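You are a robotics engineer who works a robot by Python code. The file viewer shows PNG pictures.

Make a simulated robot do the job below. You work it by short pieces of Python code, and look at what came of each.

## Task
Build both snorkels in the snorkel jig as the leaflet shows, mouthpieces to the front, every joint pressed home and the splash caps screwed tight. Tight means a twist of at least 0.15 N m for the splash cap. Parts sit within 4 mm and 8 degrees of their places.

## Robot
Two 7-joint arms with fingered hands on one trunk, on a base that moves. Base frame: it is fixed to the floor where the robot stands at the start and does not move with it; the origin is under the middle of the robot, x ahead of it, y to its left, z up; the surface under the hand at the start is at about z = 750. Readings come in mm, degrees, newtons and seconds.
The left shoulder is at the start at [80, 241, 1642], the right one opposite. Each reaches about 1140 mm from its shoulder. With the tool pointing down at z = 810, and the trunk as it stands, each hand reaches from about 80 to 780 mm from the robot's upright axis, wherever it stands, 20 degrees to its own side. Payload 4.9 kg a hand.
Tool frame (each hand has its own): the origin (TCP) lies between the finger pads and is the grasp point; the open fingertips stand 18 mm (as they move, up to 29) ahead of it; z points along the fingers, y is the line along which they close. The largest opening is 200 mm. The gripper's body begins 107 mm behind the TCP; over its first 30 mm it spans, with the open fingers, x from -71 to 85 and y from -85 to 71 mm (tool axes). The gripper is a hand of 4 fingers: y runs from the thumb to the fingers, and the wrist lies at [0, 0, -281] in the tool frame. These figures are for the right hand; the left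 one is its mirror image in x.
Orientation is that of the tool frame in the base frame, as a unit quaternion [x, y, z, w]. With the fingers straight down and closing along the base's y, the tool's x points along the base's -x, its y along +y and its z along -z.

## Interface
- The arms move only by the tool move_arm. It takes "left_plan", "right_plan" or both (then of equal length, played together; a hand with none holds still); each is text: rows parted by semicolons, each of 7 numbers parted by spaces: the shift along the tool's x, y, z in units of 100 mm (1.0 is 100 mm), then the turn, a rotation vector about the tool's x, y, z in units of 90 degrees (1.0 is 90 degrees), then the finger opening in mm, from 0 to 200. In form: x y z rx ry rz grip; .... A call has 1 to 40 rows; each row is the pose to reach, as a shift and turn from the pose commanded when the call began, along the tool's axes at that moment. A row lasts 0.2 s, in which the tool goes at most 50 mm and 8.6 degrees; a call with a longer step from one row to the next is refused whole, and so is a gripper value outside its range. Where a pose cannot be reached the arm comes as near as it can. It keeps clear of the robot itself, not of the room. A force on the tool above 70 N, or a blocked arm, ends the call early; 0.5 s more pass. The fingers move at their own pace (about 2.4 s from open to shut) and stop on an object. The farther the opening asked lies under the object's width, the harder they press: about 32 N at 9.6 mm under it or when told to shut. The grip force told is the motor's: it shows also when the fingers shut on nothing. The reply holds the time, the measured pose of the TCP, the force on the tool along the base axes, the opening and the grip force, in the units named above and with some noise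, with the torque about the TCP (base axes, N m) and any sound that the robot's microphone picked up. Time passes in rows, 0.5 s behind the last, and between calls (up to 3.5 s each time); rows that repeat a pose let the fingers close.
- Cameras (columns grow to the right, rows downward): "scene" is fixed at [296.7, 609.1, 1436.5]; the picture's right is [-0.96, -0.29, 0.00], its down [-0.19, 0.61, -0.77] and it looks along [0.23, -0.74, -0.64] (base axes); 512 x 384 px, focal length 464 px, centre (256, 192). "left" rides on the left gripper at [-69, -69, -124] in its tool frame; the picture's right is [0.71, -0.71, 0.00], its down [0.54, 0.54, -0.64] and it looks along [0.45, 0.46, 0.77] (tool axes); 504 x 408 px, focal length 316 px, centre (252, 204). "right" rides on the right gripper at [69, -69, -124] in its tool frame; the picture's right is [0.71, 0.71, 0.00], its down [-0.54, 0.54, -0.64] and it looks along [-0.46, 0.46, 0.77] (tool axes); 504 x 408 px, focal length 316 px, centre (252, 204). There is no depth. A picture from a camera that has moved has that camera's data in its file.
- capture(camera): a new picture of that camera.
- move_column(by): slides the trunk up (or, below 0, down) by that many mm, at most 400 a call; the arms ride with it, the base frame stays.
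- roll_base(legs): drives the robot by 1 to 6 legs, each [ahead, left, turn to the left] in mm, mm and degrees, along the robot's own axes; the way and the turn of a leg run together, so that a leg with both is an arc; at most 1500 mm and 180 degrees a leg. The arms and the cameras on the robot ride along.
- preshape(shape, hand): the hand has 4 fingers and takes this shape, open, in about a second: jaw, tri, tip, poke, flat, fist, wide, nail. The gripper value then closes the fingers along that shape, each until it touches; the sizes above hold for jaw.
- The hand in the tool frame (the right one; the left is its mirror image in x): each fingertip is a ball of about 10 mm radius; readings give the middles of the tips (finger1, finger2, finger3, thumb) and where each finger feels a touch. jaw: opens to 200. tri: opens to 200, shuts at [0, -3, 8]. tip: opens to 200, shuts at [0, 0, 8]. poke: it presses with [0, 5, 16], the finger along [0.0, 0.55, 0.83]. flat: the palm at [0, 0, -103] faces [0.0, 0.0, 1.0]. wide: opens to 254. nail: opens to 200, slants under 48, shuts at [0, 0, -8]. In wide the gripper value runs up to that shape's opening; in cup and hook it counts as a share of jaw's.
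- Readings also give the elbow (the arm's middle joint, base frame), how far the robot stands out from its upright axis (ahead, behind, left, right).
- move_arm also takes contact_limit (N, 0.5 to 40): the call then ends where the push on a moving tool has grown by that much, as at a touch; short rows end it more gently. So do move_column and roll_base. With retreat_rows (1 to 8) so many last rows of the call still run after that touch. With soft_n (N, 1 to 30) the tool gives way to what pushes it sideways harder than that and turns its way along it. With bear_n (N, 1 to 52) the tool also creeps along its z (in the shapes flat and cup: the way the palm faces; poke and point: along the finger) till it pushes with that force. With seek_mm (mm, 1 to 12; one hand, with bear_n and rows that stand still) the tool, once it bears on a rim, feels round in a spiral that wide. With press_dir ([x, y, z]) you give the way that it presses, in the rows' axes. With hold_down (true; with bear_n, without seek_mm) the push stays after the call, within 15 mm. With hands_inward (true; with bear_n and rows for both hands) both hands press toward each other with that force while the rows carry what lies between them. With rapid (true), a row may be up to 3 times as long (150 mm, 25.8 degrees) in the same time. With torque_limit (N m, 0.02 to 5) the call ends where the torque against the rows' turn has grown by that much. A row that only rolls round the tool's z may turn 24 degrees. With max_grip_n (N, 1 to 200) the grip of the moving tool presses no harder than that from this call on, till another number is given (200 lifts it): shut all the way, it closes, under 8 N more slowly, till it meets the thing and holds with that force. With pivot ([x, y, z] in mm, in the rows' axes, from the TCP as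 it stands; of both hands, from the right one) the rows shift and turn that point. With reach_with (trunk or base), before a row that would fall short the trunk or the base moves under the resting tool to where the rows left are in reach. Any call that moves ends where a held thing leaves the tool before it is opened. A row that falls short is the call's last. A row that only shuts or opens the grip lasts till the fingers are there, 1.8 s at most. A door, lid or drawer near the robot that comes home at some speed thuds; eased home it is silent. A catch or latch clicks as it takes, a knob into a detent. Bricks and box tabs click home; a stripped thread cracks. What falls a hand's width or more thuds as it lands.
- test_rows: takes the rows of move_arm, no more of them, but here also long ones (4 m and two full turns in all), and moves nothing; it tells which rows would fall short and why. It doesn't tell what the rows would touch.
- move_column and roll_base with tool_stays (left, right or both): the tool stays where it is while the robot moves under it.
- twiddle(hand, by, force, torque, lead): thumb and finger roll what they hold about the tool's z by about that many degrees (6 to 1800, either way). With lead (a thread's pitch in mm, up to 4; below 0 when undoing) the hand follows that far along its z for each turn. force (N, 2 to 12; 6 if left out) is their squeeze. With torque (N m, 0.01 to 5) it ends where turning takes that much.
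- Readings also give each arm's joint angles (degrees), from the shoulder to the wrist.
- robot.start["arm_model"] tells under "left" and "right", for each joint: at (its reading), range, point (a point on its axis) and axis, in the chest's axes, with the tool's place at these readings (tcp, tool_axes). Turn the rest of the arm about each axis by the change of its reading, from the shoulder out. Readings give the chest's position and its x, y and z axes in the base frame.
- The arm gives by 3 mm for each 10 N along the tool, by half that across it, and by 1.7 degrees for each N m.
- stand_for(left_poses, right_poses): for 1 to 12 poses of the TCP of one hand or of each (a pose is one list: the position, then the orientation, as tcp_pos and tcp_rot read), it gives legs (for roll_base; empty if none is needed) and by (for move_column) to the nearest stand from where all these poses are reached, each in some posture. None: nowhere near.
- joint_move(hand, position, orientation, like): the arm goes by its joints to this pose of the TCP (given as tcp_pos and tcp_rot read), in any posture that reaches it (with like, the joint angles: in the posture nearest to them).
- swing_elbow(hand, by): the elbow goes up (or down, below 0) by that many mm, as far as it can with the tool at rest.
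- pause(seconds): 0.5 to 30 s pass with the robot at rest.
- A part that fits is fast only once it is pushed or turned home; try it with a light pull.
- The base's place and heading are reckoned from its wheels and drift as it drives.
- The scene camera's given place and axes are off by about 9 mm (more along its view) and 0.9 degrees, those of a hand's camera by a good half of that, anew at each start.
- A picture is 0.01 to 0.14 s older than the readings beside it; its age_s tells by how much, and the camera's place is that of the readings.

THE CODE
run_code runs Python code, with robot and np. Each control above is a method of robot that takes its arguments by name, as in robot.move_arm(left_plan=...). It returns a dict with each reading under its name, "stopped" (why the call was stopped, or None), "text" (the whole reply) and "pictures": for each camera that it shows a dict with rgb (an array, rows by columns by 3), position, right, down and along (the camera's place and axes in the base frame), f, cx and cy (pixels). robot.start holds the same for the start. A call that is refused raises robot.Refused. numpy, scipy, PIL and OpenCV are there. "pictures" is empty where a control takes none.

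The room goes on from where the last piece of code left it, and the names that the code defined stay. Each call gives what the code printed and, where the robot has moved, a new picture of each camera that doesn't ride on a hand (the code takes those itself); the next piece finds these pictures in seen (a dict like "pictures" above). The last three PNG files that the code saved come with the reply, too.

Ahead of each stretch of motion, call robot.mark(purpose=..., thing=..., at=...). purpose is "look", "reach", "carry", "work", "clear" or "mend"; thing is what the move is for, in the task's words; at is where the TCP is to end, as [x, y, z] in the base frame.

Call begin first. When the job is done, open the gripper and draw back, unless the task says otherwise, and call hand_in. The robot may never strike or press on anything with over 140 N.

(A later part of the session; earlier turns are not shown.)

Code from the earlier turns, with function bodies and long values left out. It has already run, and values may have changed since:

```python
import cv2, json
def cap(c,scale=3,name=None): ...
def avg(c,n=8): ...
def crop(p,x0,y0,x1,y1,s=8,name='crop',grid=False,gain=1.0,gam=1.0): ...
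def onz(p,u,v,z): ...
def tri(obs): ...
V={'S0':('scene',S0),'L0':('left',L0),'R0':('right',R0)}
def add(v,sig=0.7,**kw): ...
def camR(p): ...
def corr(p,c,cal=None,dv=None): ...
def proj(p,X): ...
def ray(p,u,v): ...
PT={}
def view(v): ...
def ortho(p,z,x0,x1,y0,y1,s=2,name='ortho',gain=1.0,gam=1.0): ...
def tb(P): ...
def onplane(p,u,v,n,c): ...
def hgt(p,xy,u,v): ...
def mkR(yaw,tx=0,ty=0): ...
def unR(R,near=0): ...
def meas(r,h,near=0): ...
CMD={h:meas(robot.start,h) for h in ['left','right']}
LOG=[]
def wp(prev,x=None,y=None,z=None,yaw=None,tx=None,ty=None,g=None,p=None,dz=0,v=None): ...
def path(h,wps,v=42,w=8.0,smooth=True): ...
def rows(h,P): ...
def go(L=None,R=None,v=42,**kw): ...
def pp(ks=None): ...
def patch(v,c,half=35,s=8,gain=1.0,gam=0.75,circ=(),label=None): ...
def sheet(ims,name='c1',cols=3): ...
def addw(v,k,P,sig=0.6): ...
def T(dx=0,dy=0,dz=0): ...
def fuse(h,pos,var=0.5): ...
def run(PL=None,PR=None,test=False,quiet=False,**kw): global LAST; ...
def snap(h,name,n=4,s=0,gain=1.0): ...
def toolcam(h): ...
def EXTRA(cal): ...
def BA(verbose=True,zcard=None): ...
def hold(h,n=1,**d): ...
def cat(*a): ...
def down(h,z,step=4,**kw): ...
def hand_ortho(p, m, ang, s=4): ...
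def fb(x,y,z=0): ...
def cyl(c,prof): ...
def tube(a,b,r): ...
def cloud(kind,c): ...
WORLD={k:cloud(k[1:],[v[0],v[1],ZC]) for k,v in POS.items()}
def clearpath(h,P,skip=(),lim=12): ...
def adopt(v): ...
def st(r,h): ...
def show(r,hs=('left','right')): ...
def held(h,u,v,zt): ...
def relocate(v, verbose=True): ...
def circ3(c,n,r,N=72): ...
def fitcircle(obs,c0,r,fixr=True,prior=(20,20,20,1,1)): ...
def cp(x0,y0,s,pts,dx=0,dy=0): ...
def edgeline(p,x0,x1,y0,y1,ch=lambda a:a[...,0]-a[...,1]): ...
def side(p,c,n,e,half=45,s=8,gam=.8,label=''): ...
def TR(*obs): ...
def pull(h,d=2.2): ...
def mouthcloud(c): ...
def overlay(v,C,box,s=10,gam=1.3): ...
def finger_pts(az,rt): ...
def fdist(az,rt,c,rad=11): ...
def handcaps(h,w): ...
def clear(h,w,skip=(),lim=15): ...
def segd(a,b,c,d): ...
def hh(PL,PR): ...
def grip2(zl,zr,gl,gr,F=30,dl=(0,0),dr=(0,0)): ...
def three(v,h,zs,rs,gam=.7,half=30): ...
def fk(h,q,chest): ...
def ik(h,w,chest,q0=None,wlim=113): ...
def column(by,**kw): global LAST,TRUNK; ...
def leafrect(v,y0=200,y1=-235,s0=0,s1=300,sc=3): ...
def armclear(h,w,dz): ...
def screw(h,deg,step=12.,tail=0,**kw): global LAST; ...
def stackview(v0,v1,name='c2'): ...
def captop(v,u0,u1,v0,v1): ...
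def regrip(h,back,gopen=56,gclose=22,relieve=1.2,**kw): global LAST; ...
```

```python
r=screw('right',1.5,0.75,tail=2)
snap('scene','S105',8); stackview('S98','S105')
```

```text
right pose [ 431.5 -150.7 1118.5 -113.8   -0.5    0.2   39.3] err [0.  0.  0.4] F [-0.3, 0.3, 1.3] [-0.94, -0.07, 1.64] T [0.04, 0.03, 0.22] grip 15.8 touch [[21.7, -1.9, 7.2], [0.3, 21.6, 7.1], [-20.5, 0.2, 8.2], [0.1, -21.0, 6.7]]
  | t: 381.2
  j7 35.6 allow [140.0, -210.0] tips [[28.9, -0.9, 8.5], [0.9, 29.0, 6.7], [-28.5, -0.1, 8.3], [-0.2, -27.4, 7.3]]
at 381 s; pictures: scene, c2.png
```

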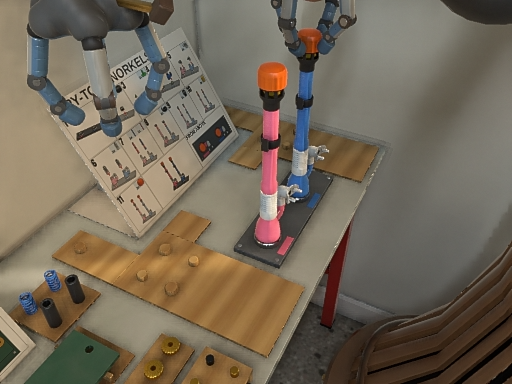

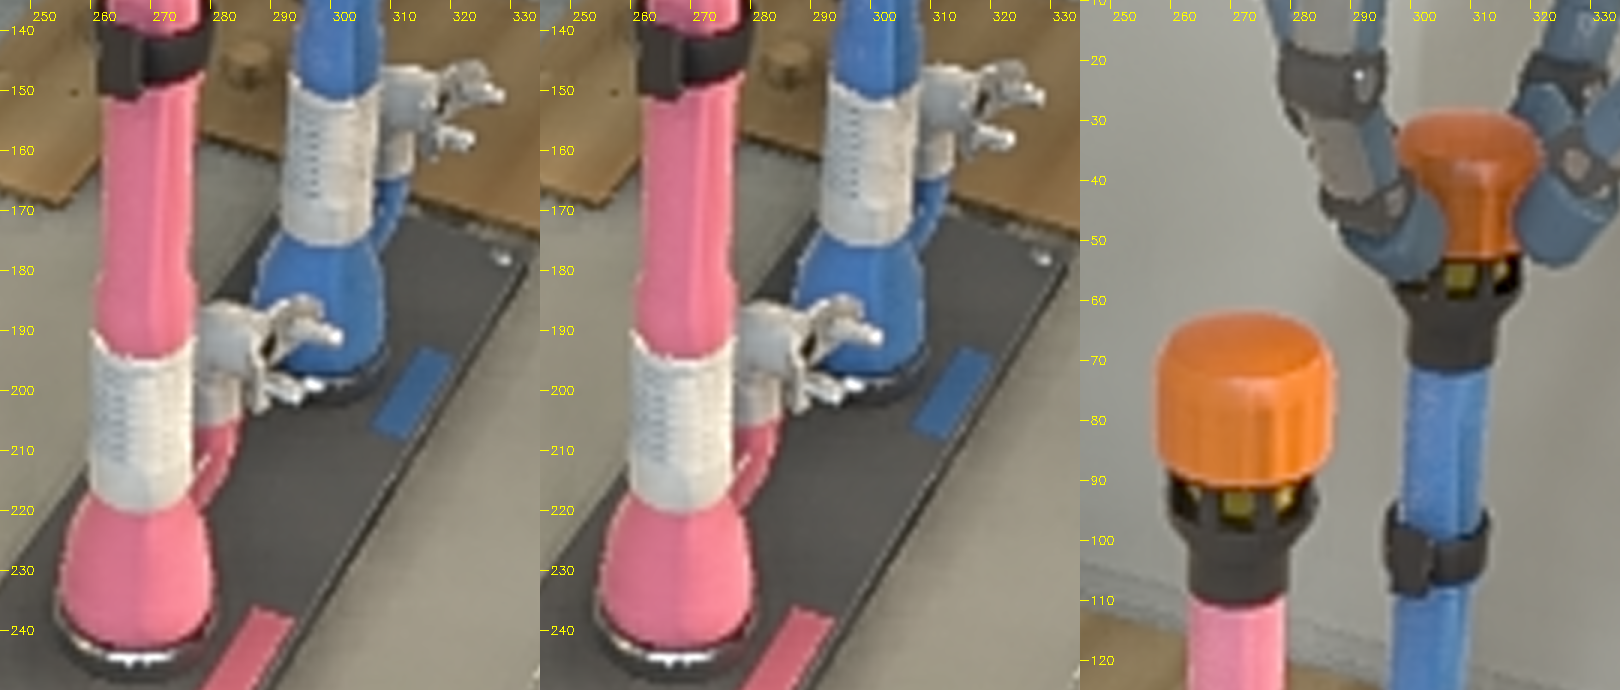

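```python
r=screw('right',2.2,1.1,tail=2,torque_limit=0.14)
snap('scene','S106',8); stackview('S98','S106')
```

```text
right pose [ 432.8 -151.6 1118.9 -115.7   -0.3   -0.    39.3] err [0.  0.  0.8] F [-0.9, 0.0, 2.6] [-1.4, 0.17, 2.3] T [-0.01, 0.03, 0.27] grip 16.1 touch [[21.6, -0.9, 7.1], [1.0, 22.5, 7.4], [-21.3, 0.4, 8.1], [-0.2, -21.5, 6.9]]
  | t: 382.1
  j7 37.4 allow [140.0, -220.0] tips [[28.9, -0.9, 8.5], [0.9, 29.0, 6.7], [-28.5, -0.1, 8.3], [-0.2, -27.4, 7.3]]
at 382 s; pictures: scene, c2.png
```

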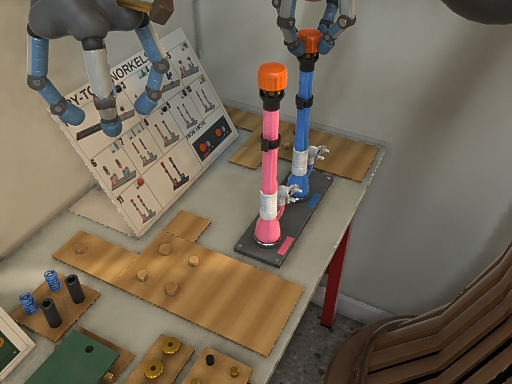

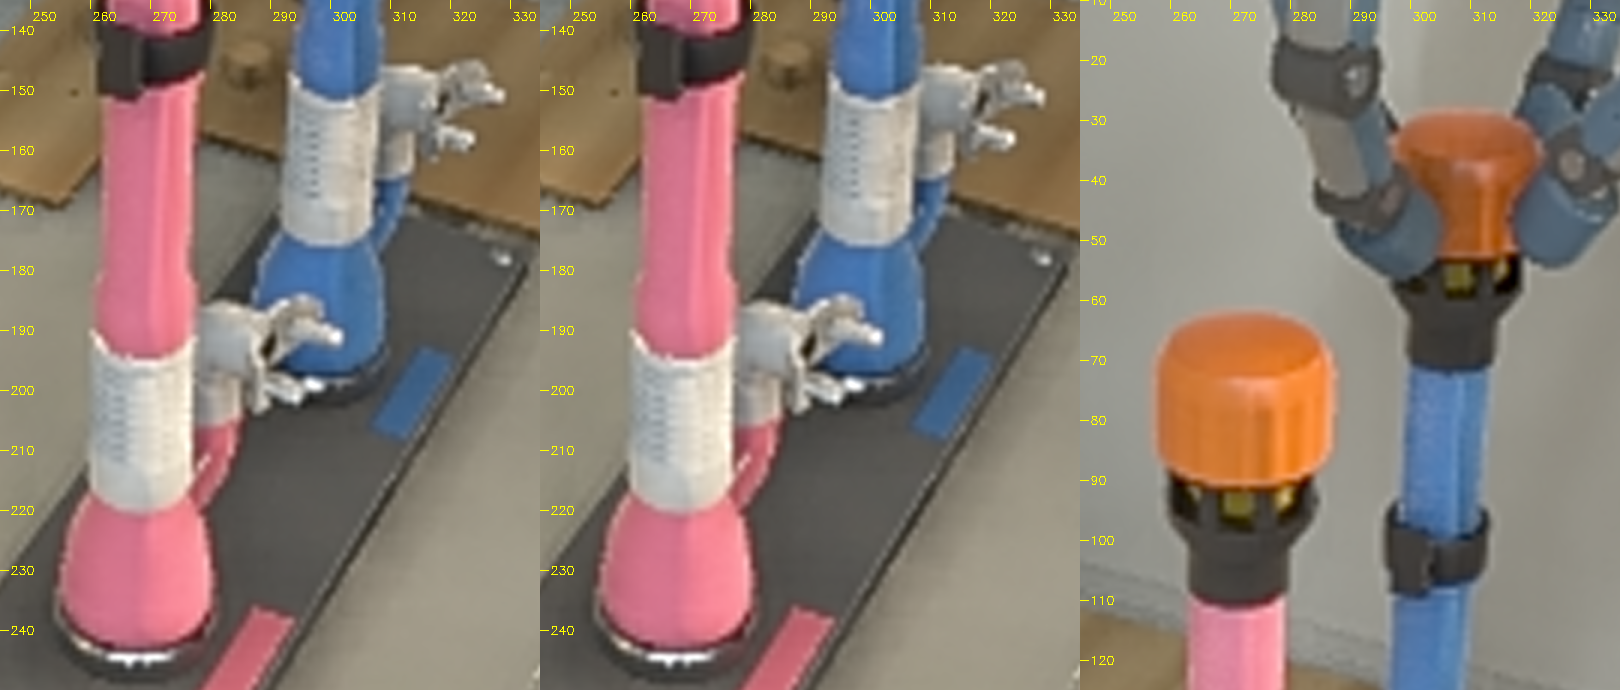

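```python
WORLD['bcap']=cyl(np.r_[PT['bring'][:2],1097.5],[(22,0),(22,23),(19,27),(0,27)])
robot.mark(purpose='clear',thing='splash cap on the blue snorkel',at=[432.,-151.,1118.])
CMD['right'][4:6]=0
r=run(PR=hold('right',2,g=66)); snap('right','R107')
e=fb(520,-220,1160)
PR=path('right',[dict(z=1168,x=431.6,y=-151.3),dict(p=fb(485,-150,1170)),dict(p=e)],28)
print(clearpath('right',PR,lim=30)); t=run(PR=PR,test=True)
robot.mark(purpose='clear',thing='draw back from the finished snorkels',at=[float(v) for v in e])
r=run(PR=PR); print(r['right_elbow'])
snap('scene','S108',16); snap('left','L108',s=2)
crop(V['S108'][1],225,15,345,275,5,'c2',True,gam=.8);
```

```text
right pose [ 432.2 -152.9 1115.5 -116.2   -0.4   -0.1   64.8] err [-0.6 -1.3 -2.6] F [0.3, 0.5, 0.1] [-0.16, 0.31, 0.78] T [-0.01, 0.01, 0.0] grip 0.1 touch None
  | t: 384.3
{'bcage': 10.2, 'bfloat': 18.6, 'bcap': 8.1}
10 rows: every row is in reach
right pose [ 468.7 -311.4 1159.1 -116.1   -0.4    0.2   64.8] err [-2.2  0.1 -0.9] F [-0.2, 0.2, -0.9]  T [0.01, -0.01, 0.01] grip 0.0 touch None
  | t: 386.9
[69.9, -242.1, 1330.7]
at 387 s; pictures: scene, L108.png, c2.png
```

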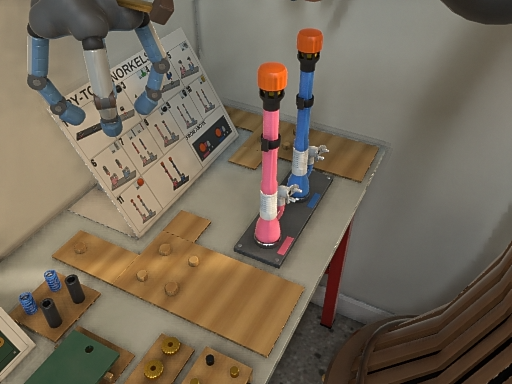

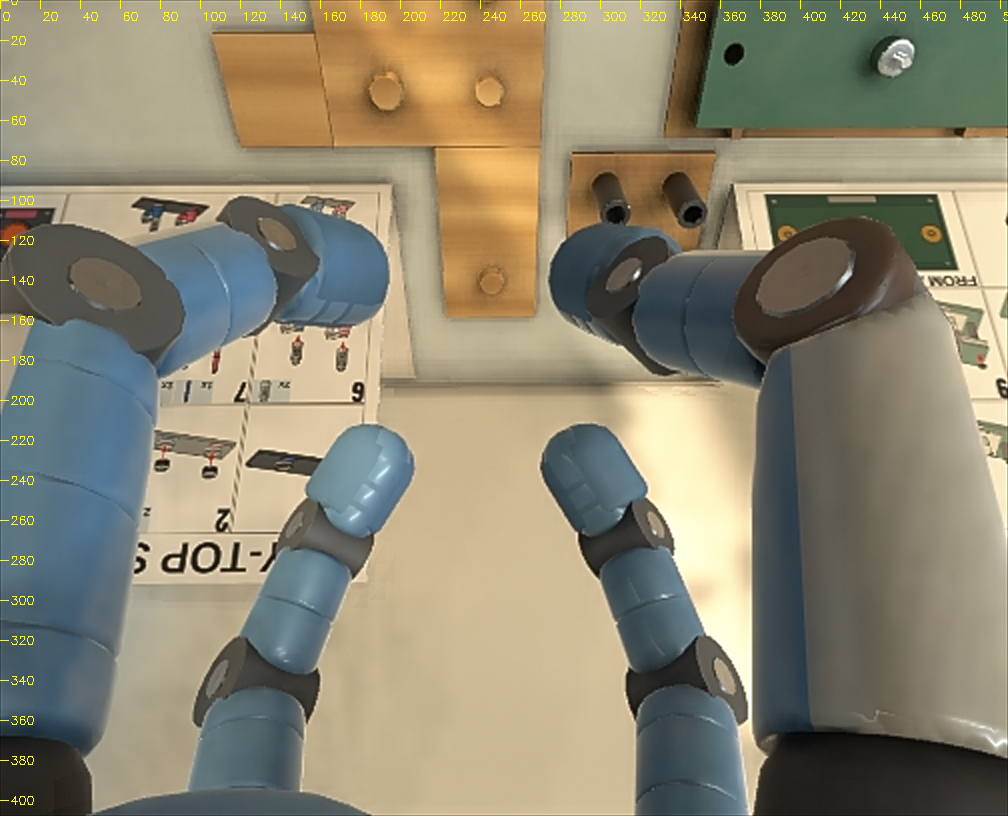

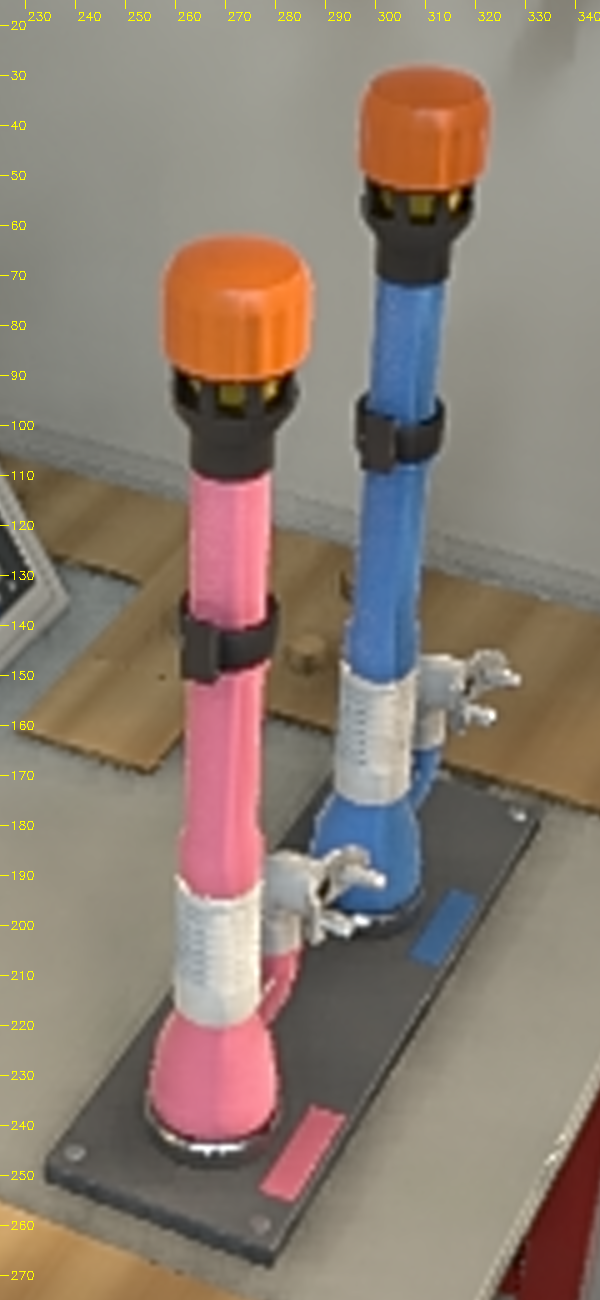

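```python
p=view('S108'); ims=[]
for k,(x0,y0) in [('pring',(250,125)),('bring',(285,85))]:
    o=crop(V['S108'][1],x0,y0,x0+40,y0+35,14,'t',True,gam=.6); c=PT[k]
    for a,col in [(0,(0,255,0)),(8,(255,0,0)),(-8,(0,128,255))]:
        d=np.array([-np.sin(np.radians(a)),np.cos(np.radians(a))]); t=np.array([d[1],-d[0]])
        for s in (-5,5):
            for z in ((991,1016) if a==0 else (991,) if a>0 else (1016,)):
                q=24*d+s*t; uv=proj(p,np.r_[(c+T(q[0],q[1]))[:2],z]); cv2.circle(o,(int((uv[0]-x0)*14),int((uv[1]-y0)*14)),3,col,-1)
    ims.append(o)
sheet(ims,'c1',2)
print('cap tops',hgt(p,PT['pring'][:2],272.3,68.0),hgt(p,PT['bring'][:2],310,33))
a=V['S0'][1]['rgb'].astype(np.uint8); b=V['S108'][1]['rgb'].astype(np.uint8)
sheet([cv2.resize(a,None,fx=1.5,fy=1.5),cv2.resize(b,None,fx=1.5,fy=1.5)],'c2',2)
print([ (round(r['t']),l) for r,_ in LOG for l in r['text'].split('\n') if 'heard' in l])
```

```text
cap tops (np.float64(1126.0), np.float64(0.11265780374090006)) (np.float64(1125.75), np.float64(0.4311713379821884))
[(43, 'heard: snap'), (62, 'heard: snap'), (80, 'heard: snap'), (90, 'heard: snap'), (110, 'heard: snap'), (119, 'heard: snap'), (139, 'heard: snap'), (149, 'heard: snap'), (168, 'heard: snap'), (176, 'heard: snap'), (227, 'heard: snap'), (234, 'heard: snap')]
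at 387 s; pictures: t.png, c1.png, c2.png
```

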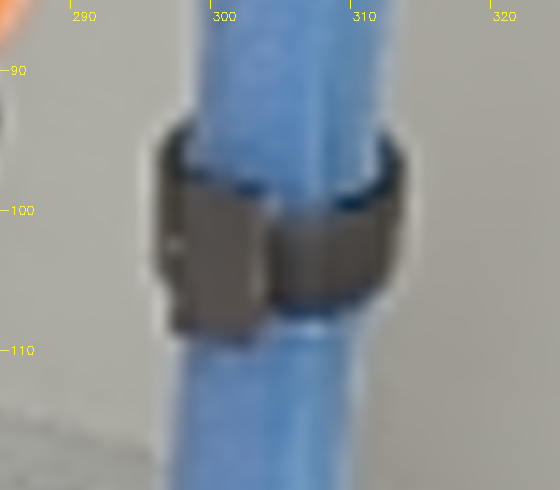

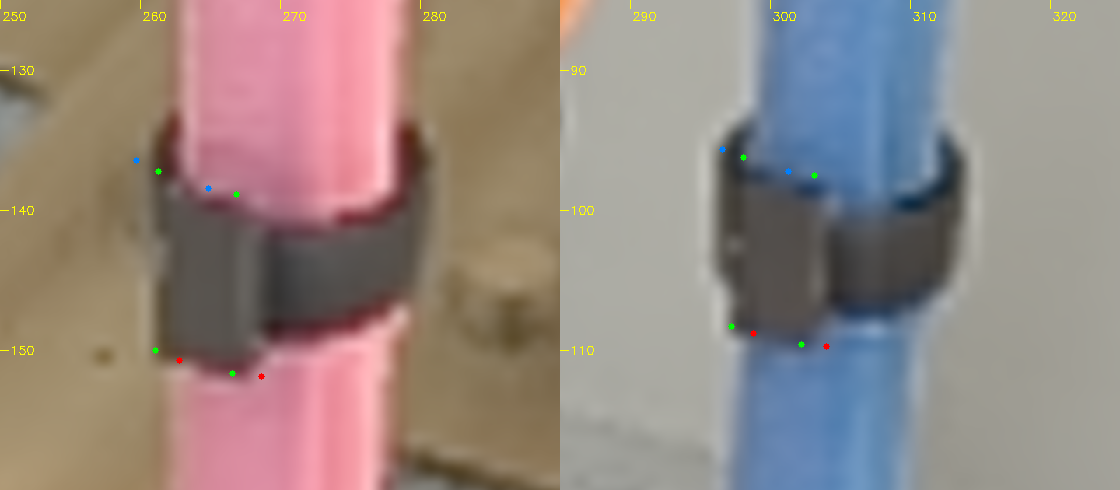

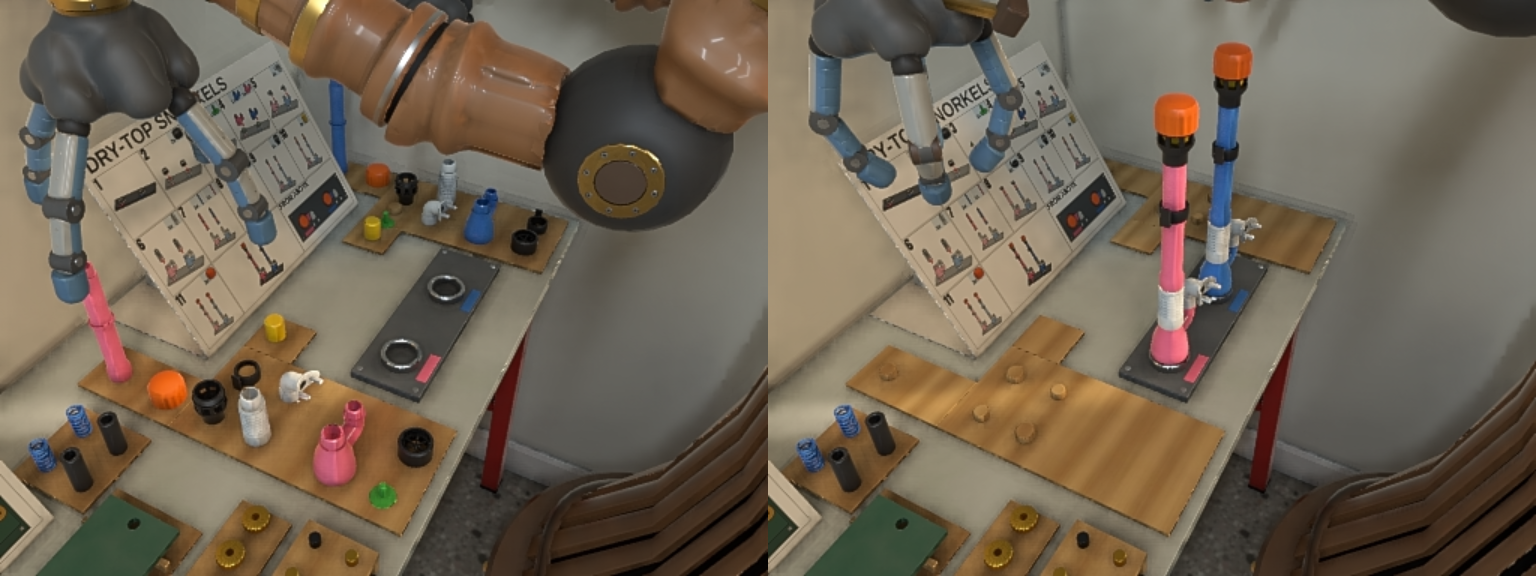

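Request:
hand_in()

```text
Handed in.
```

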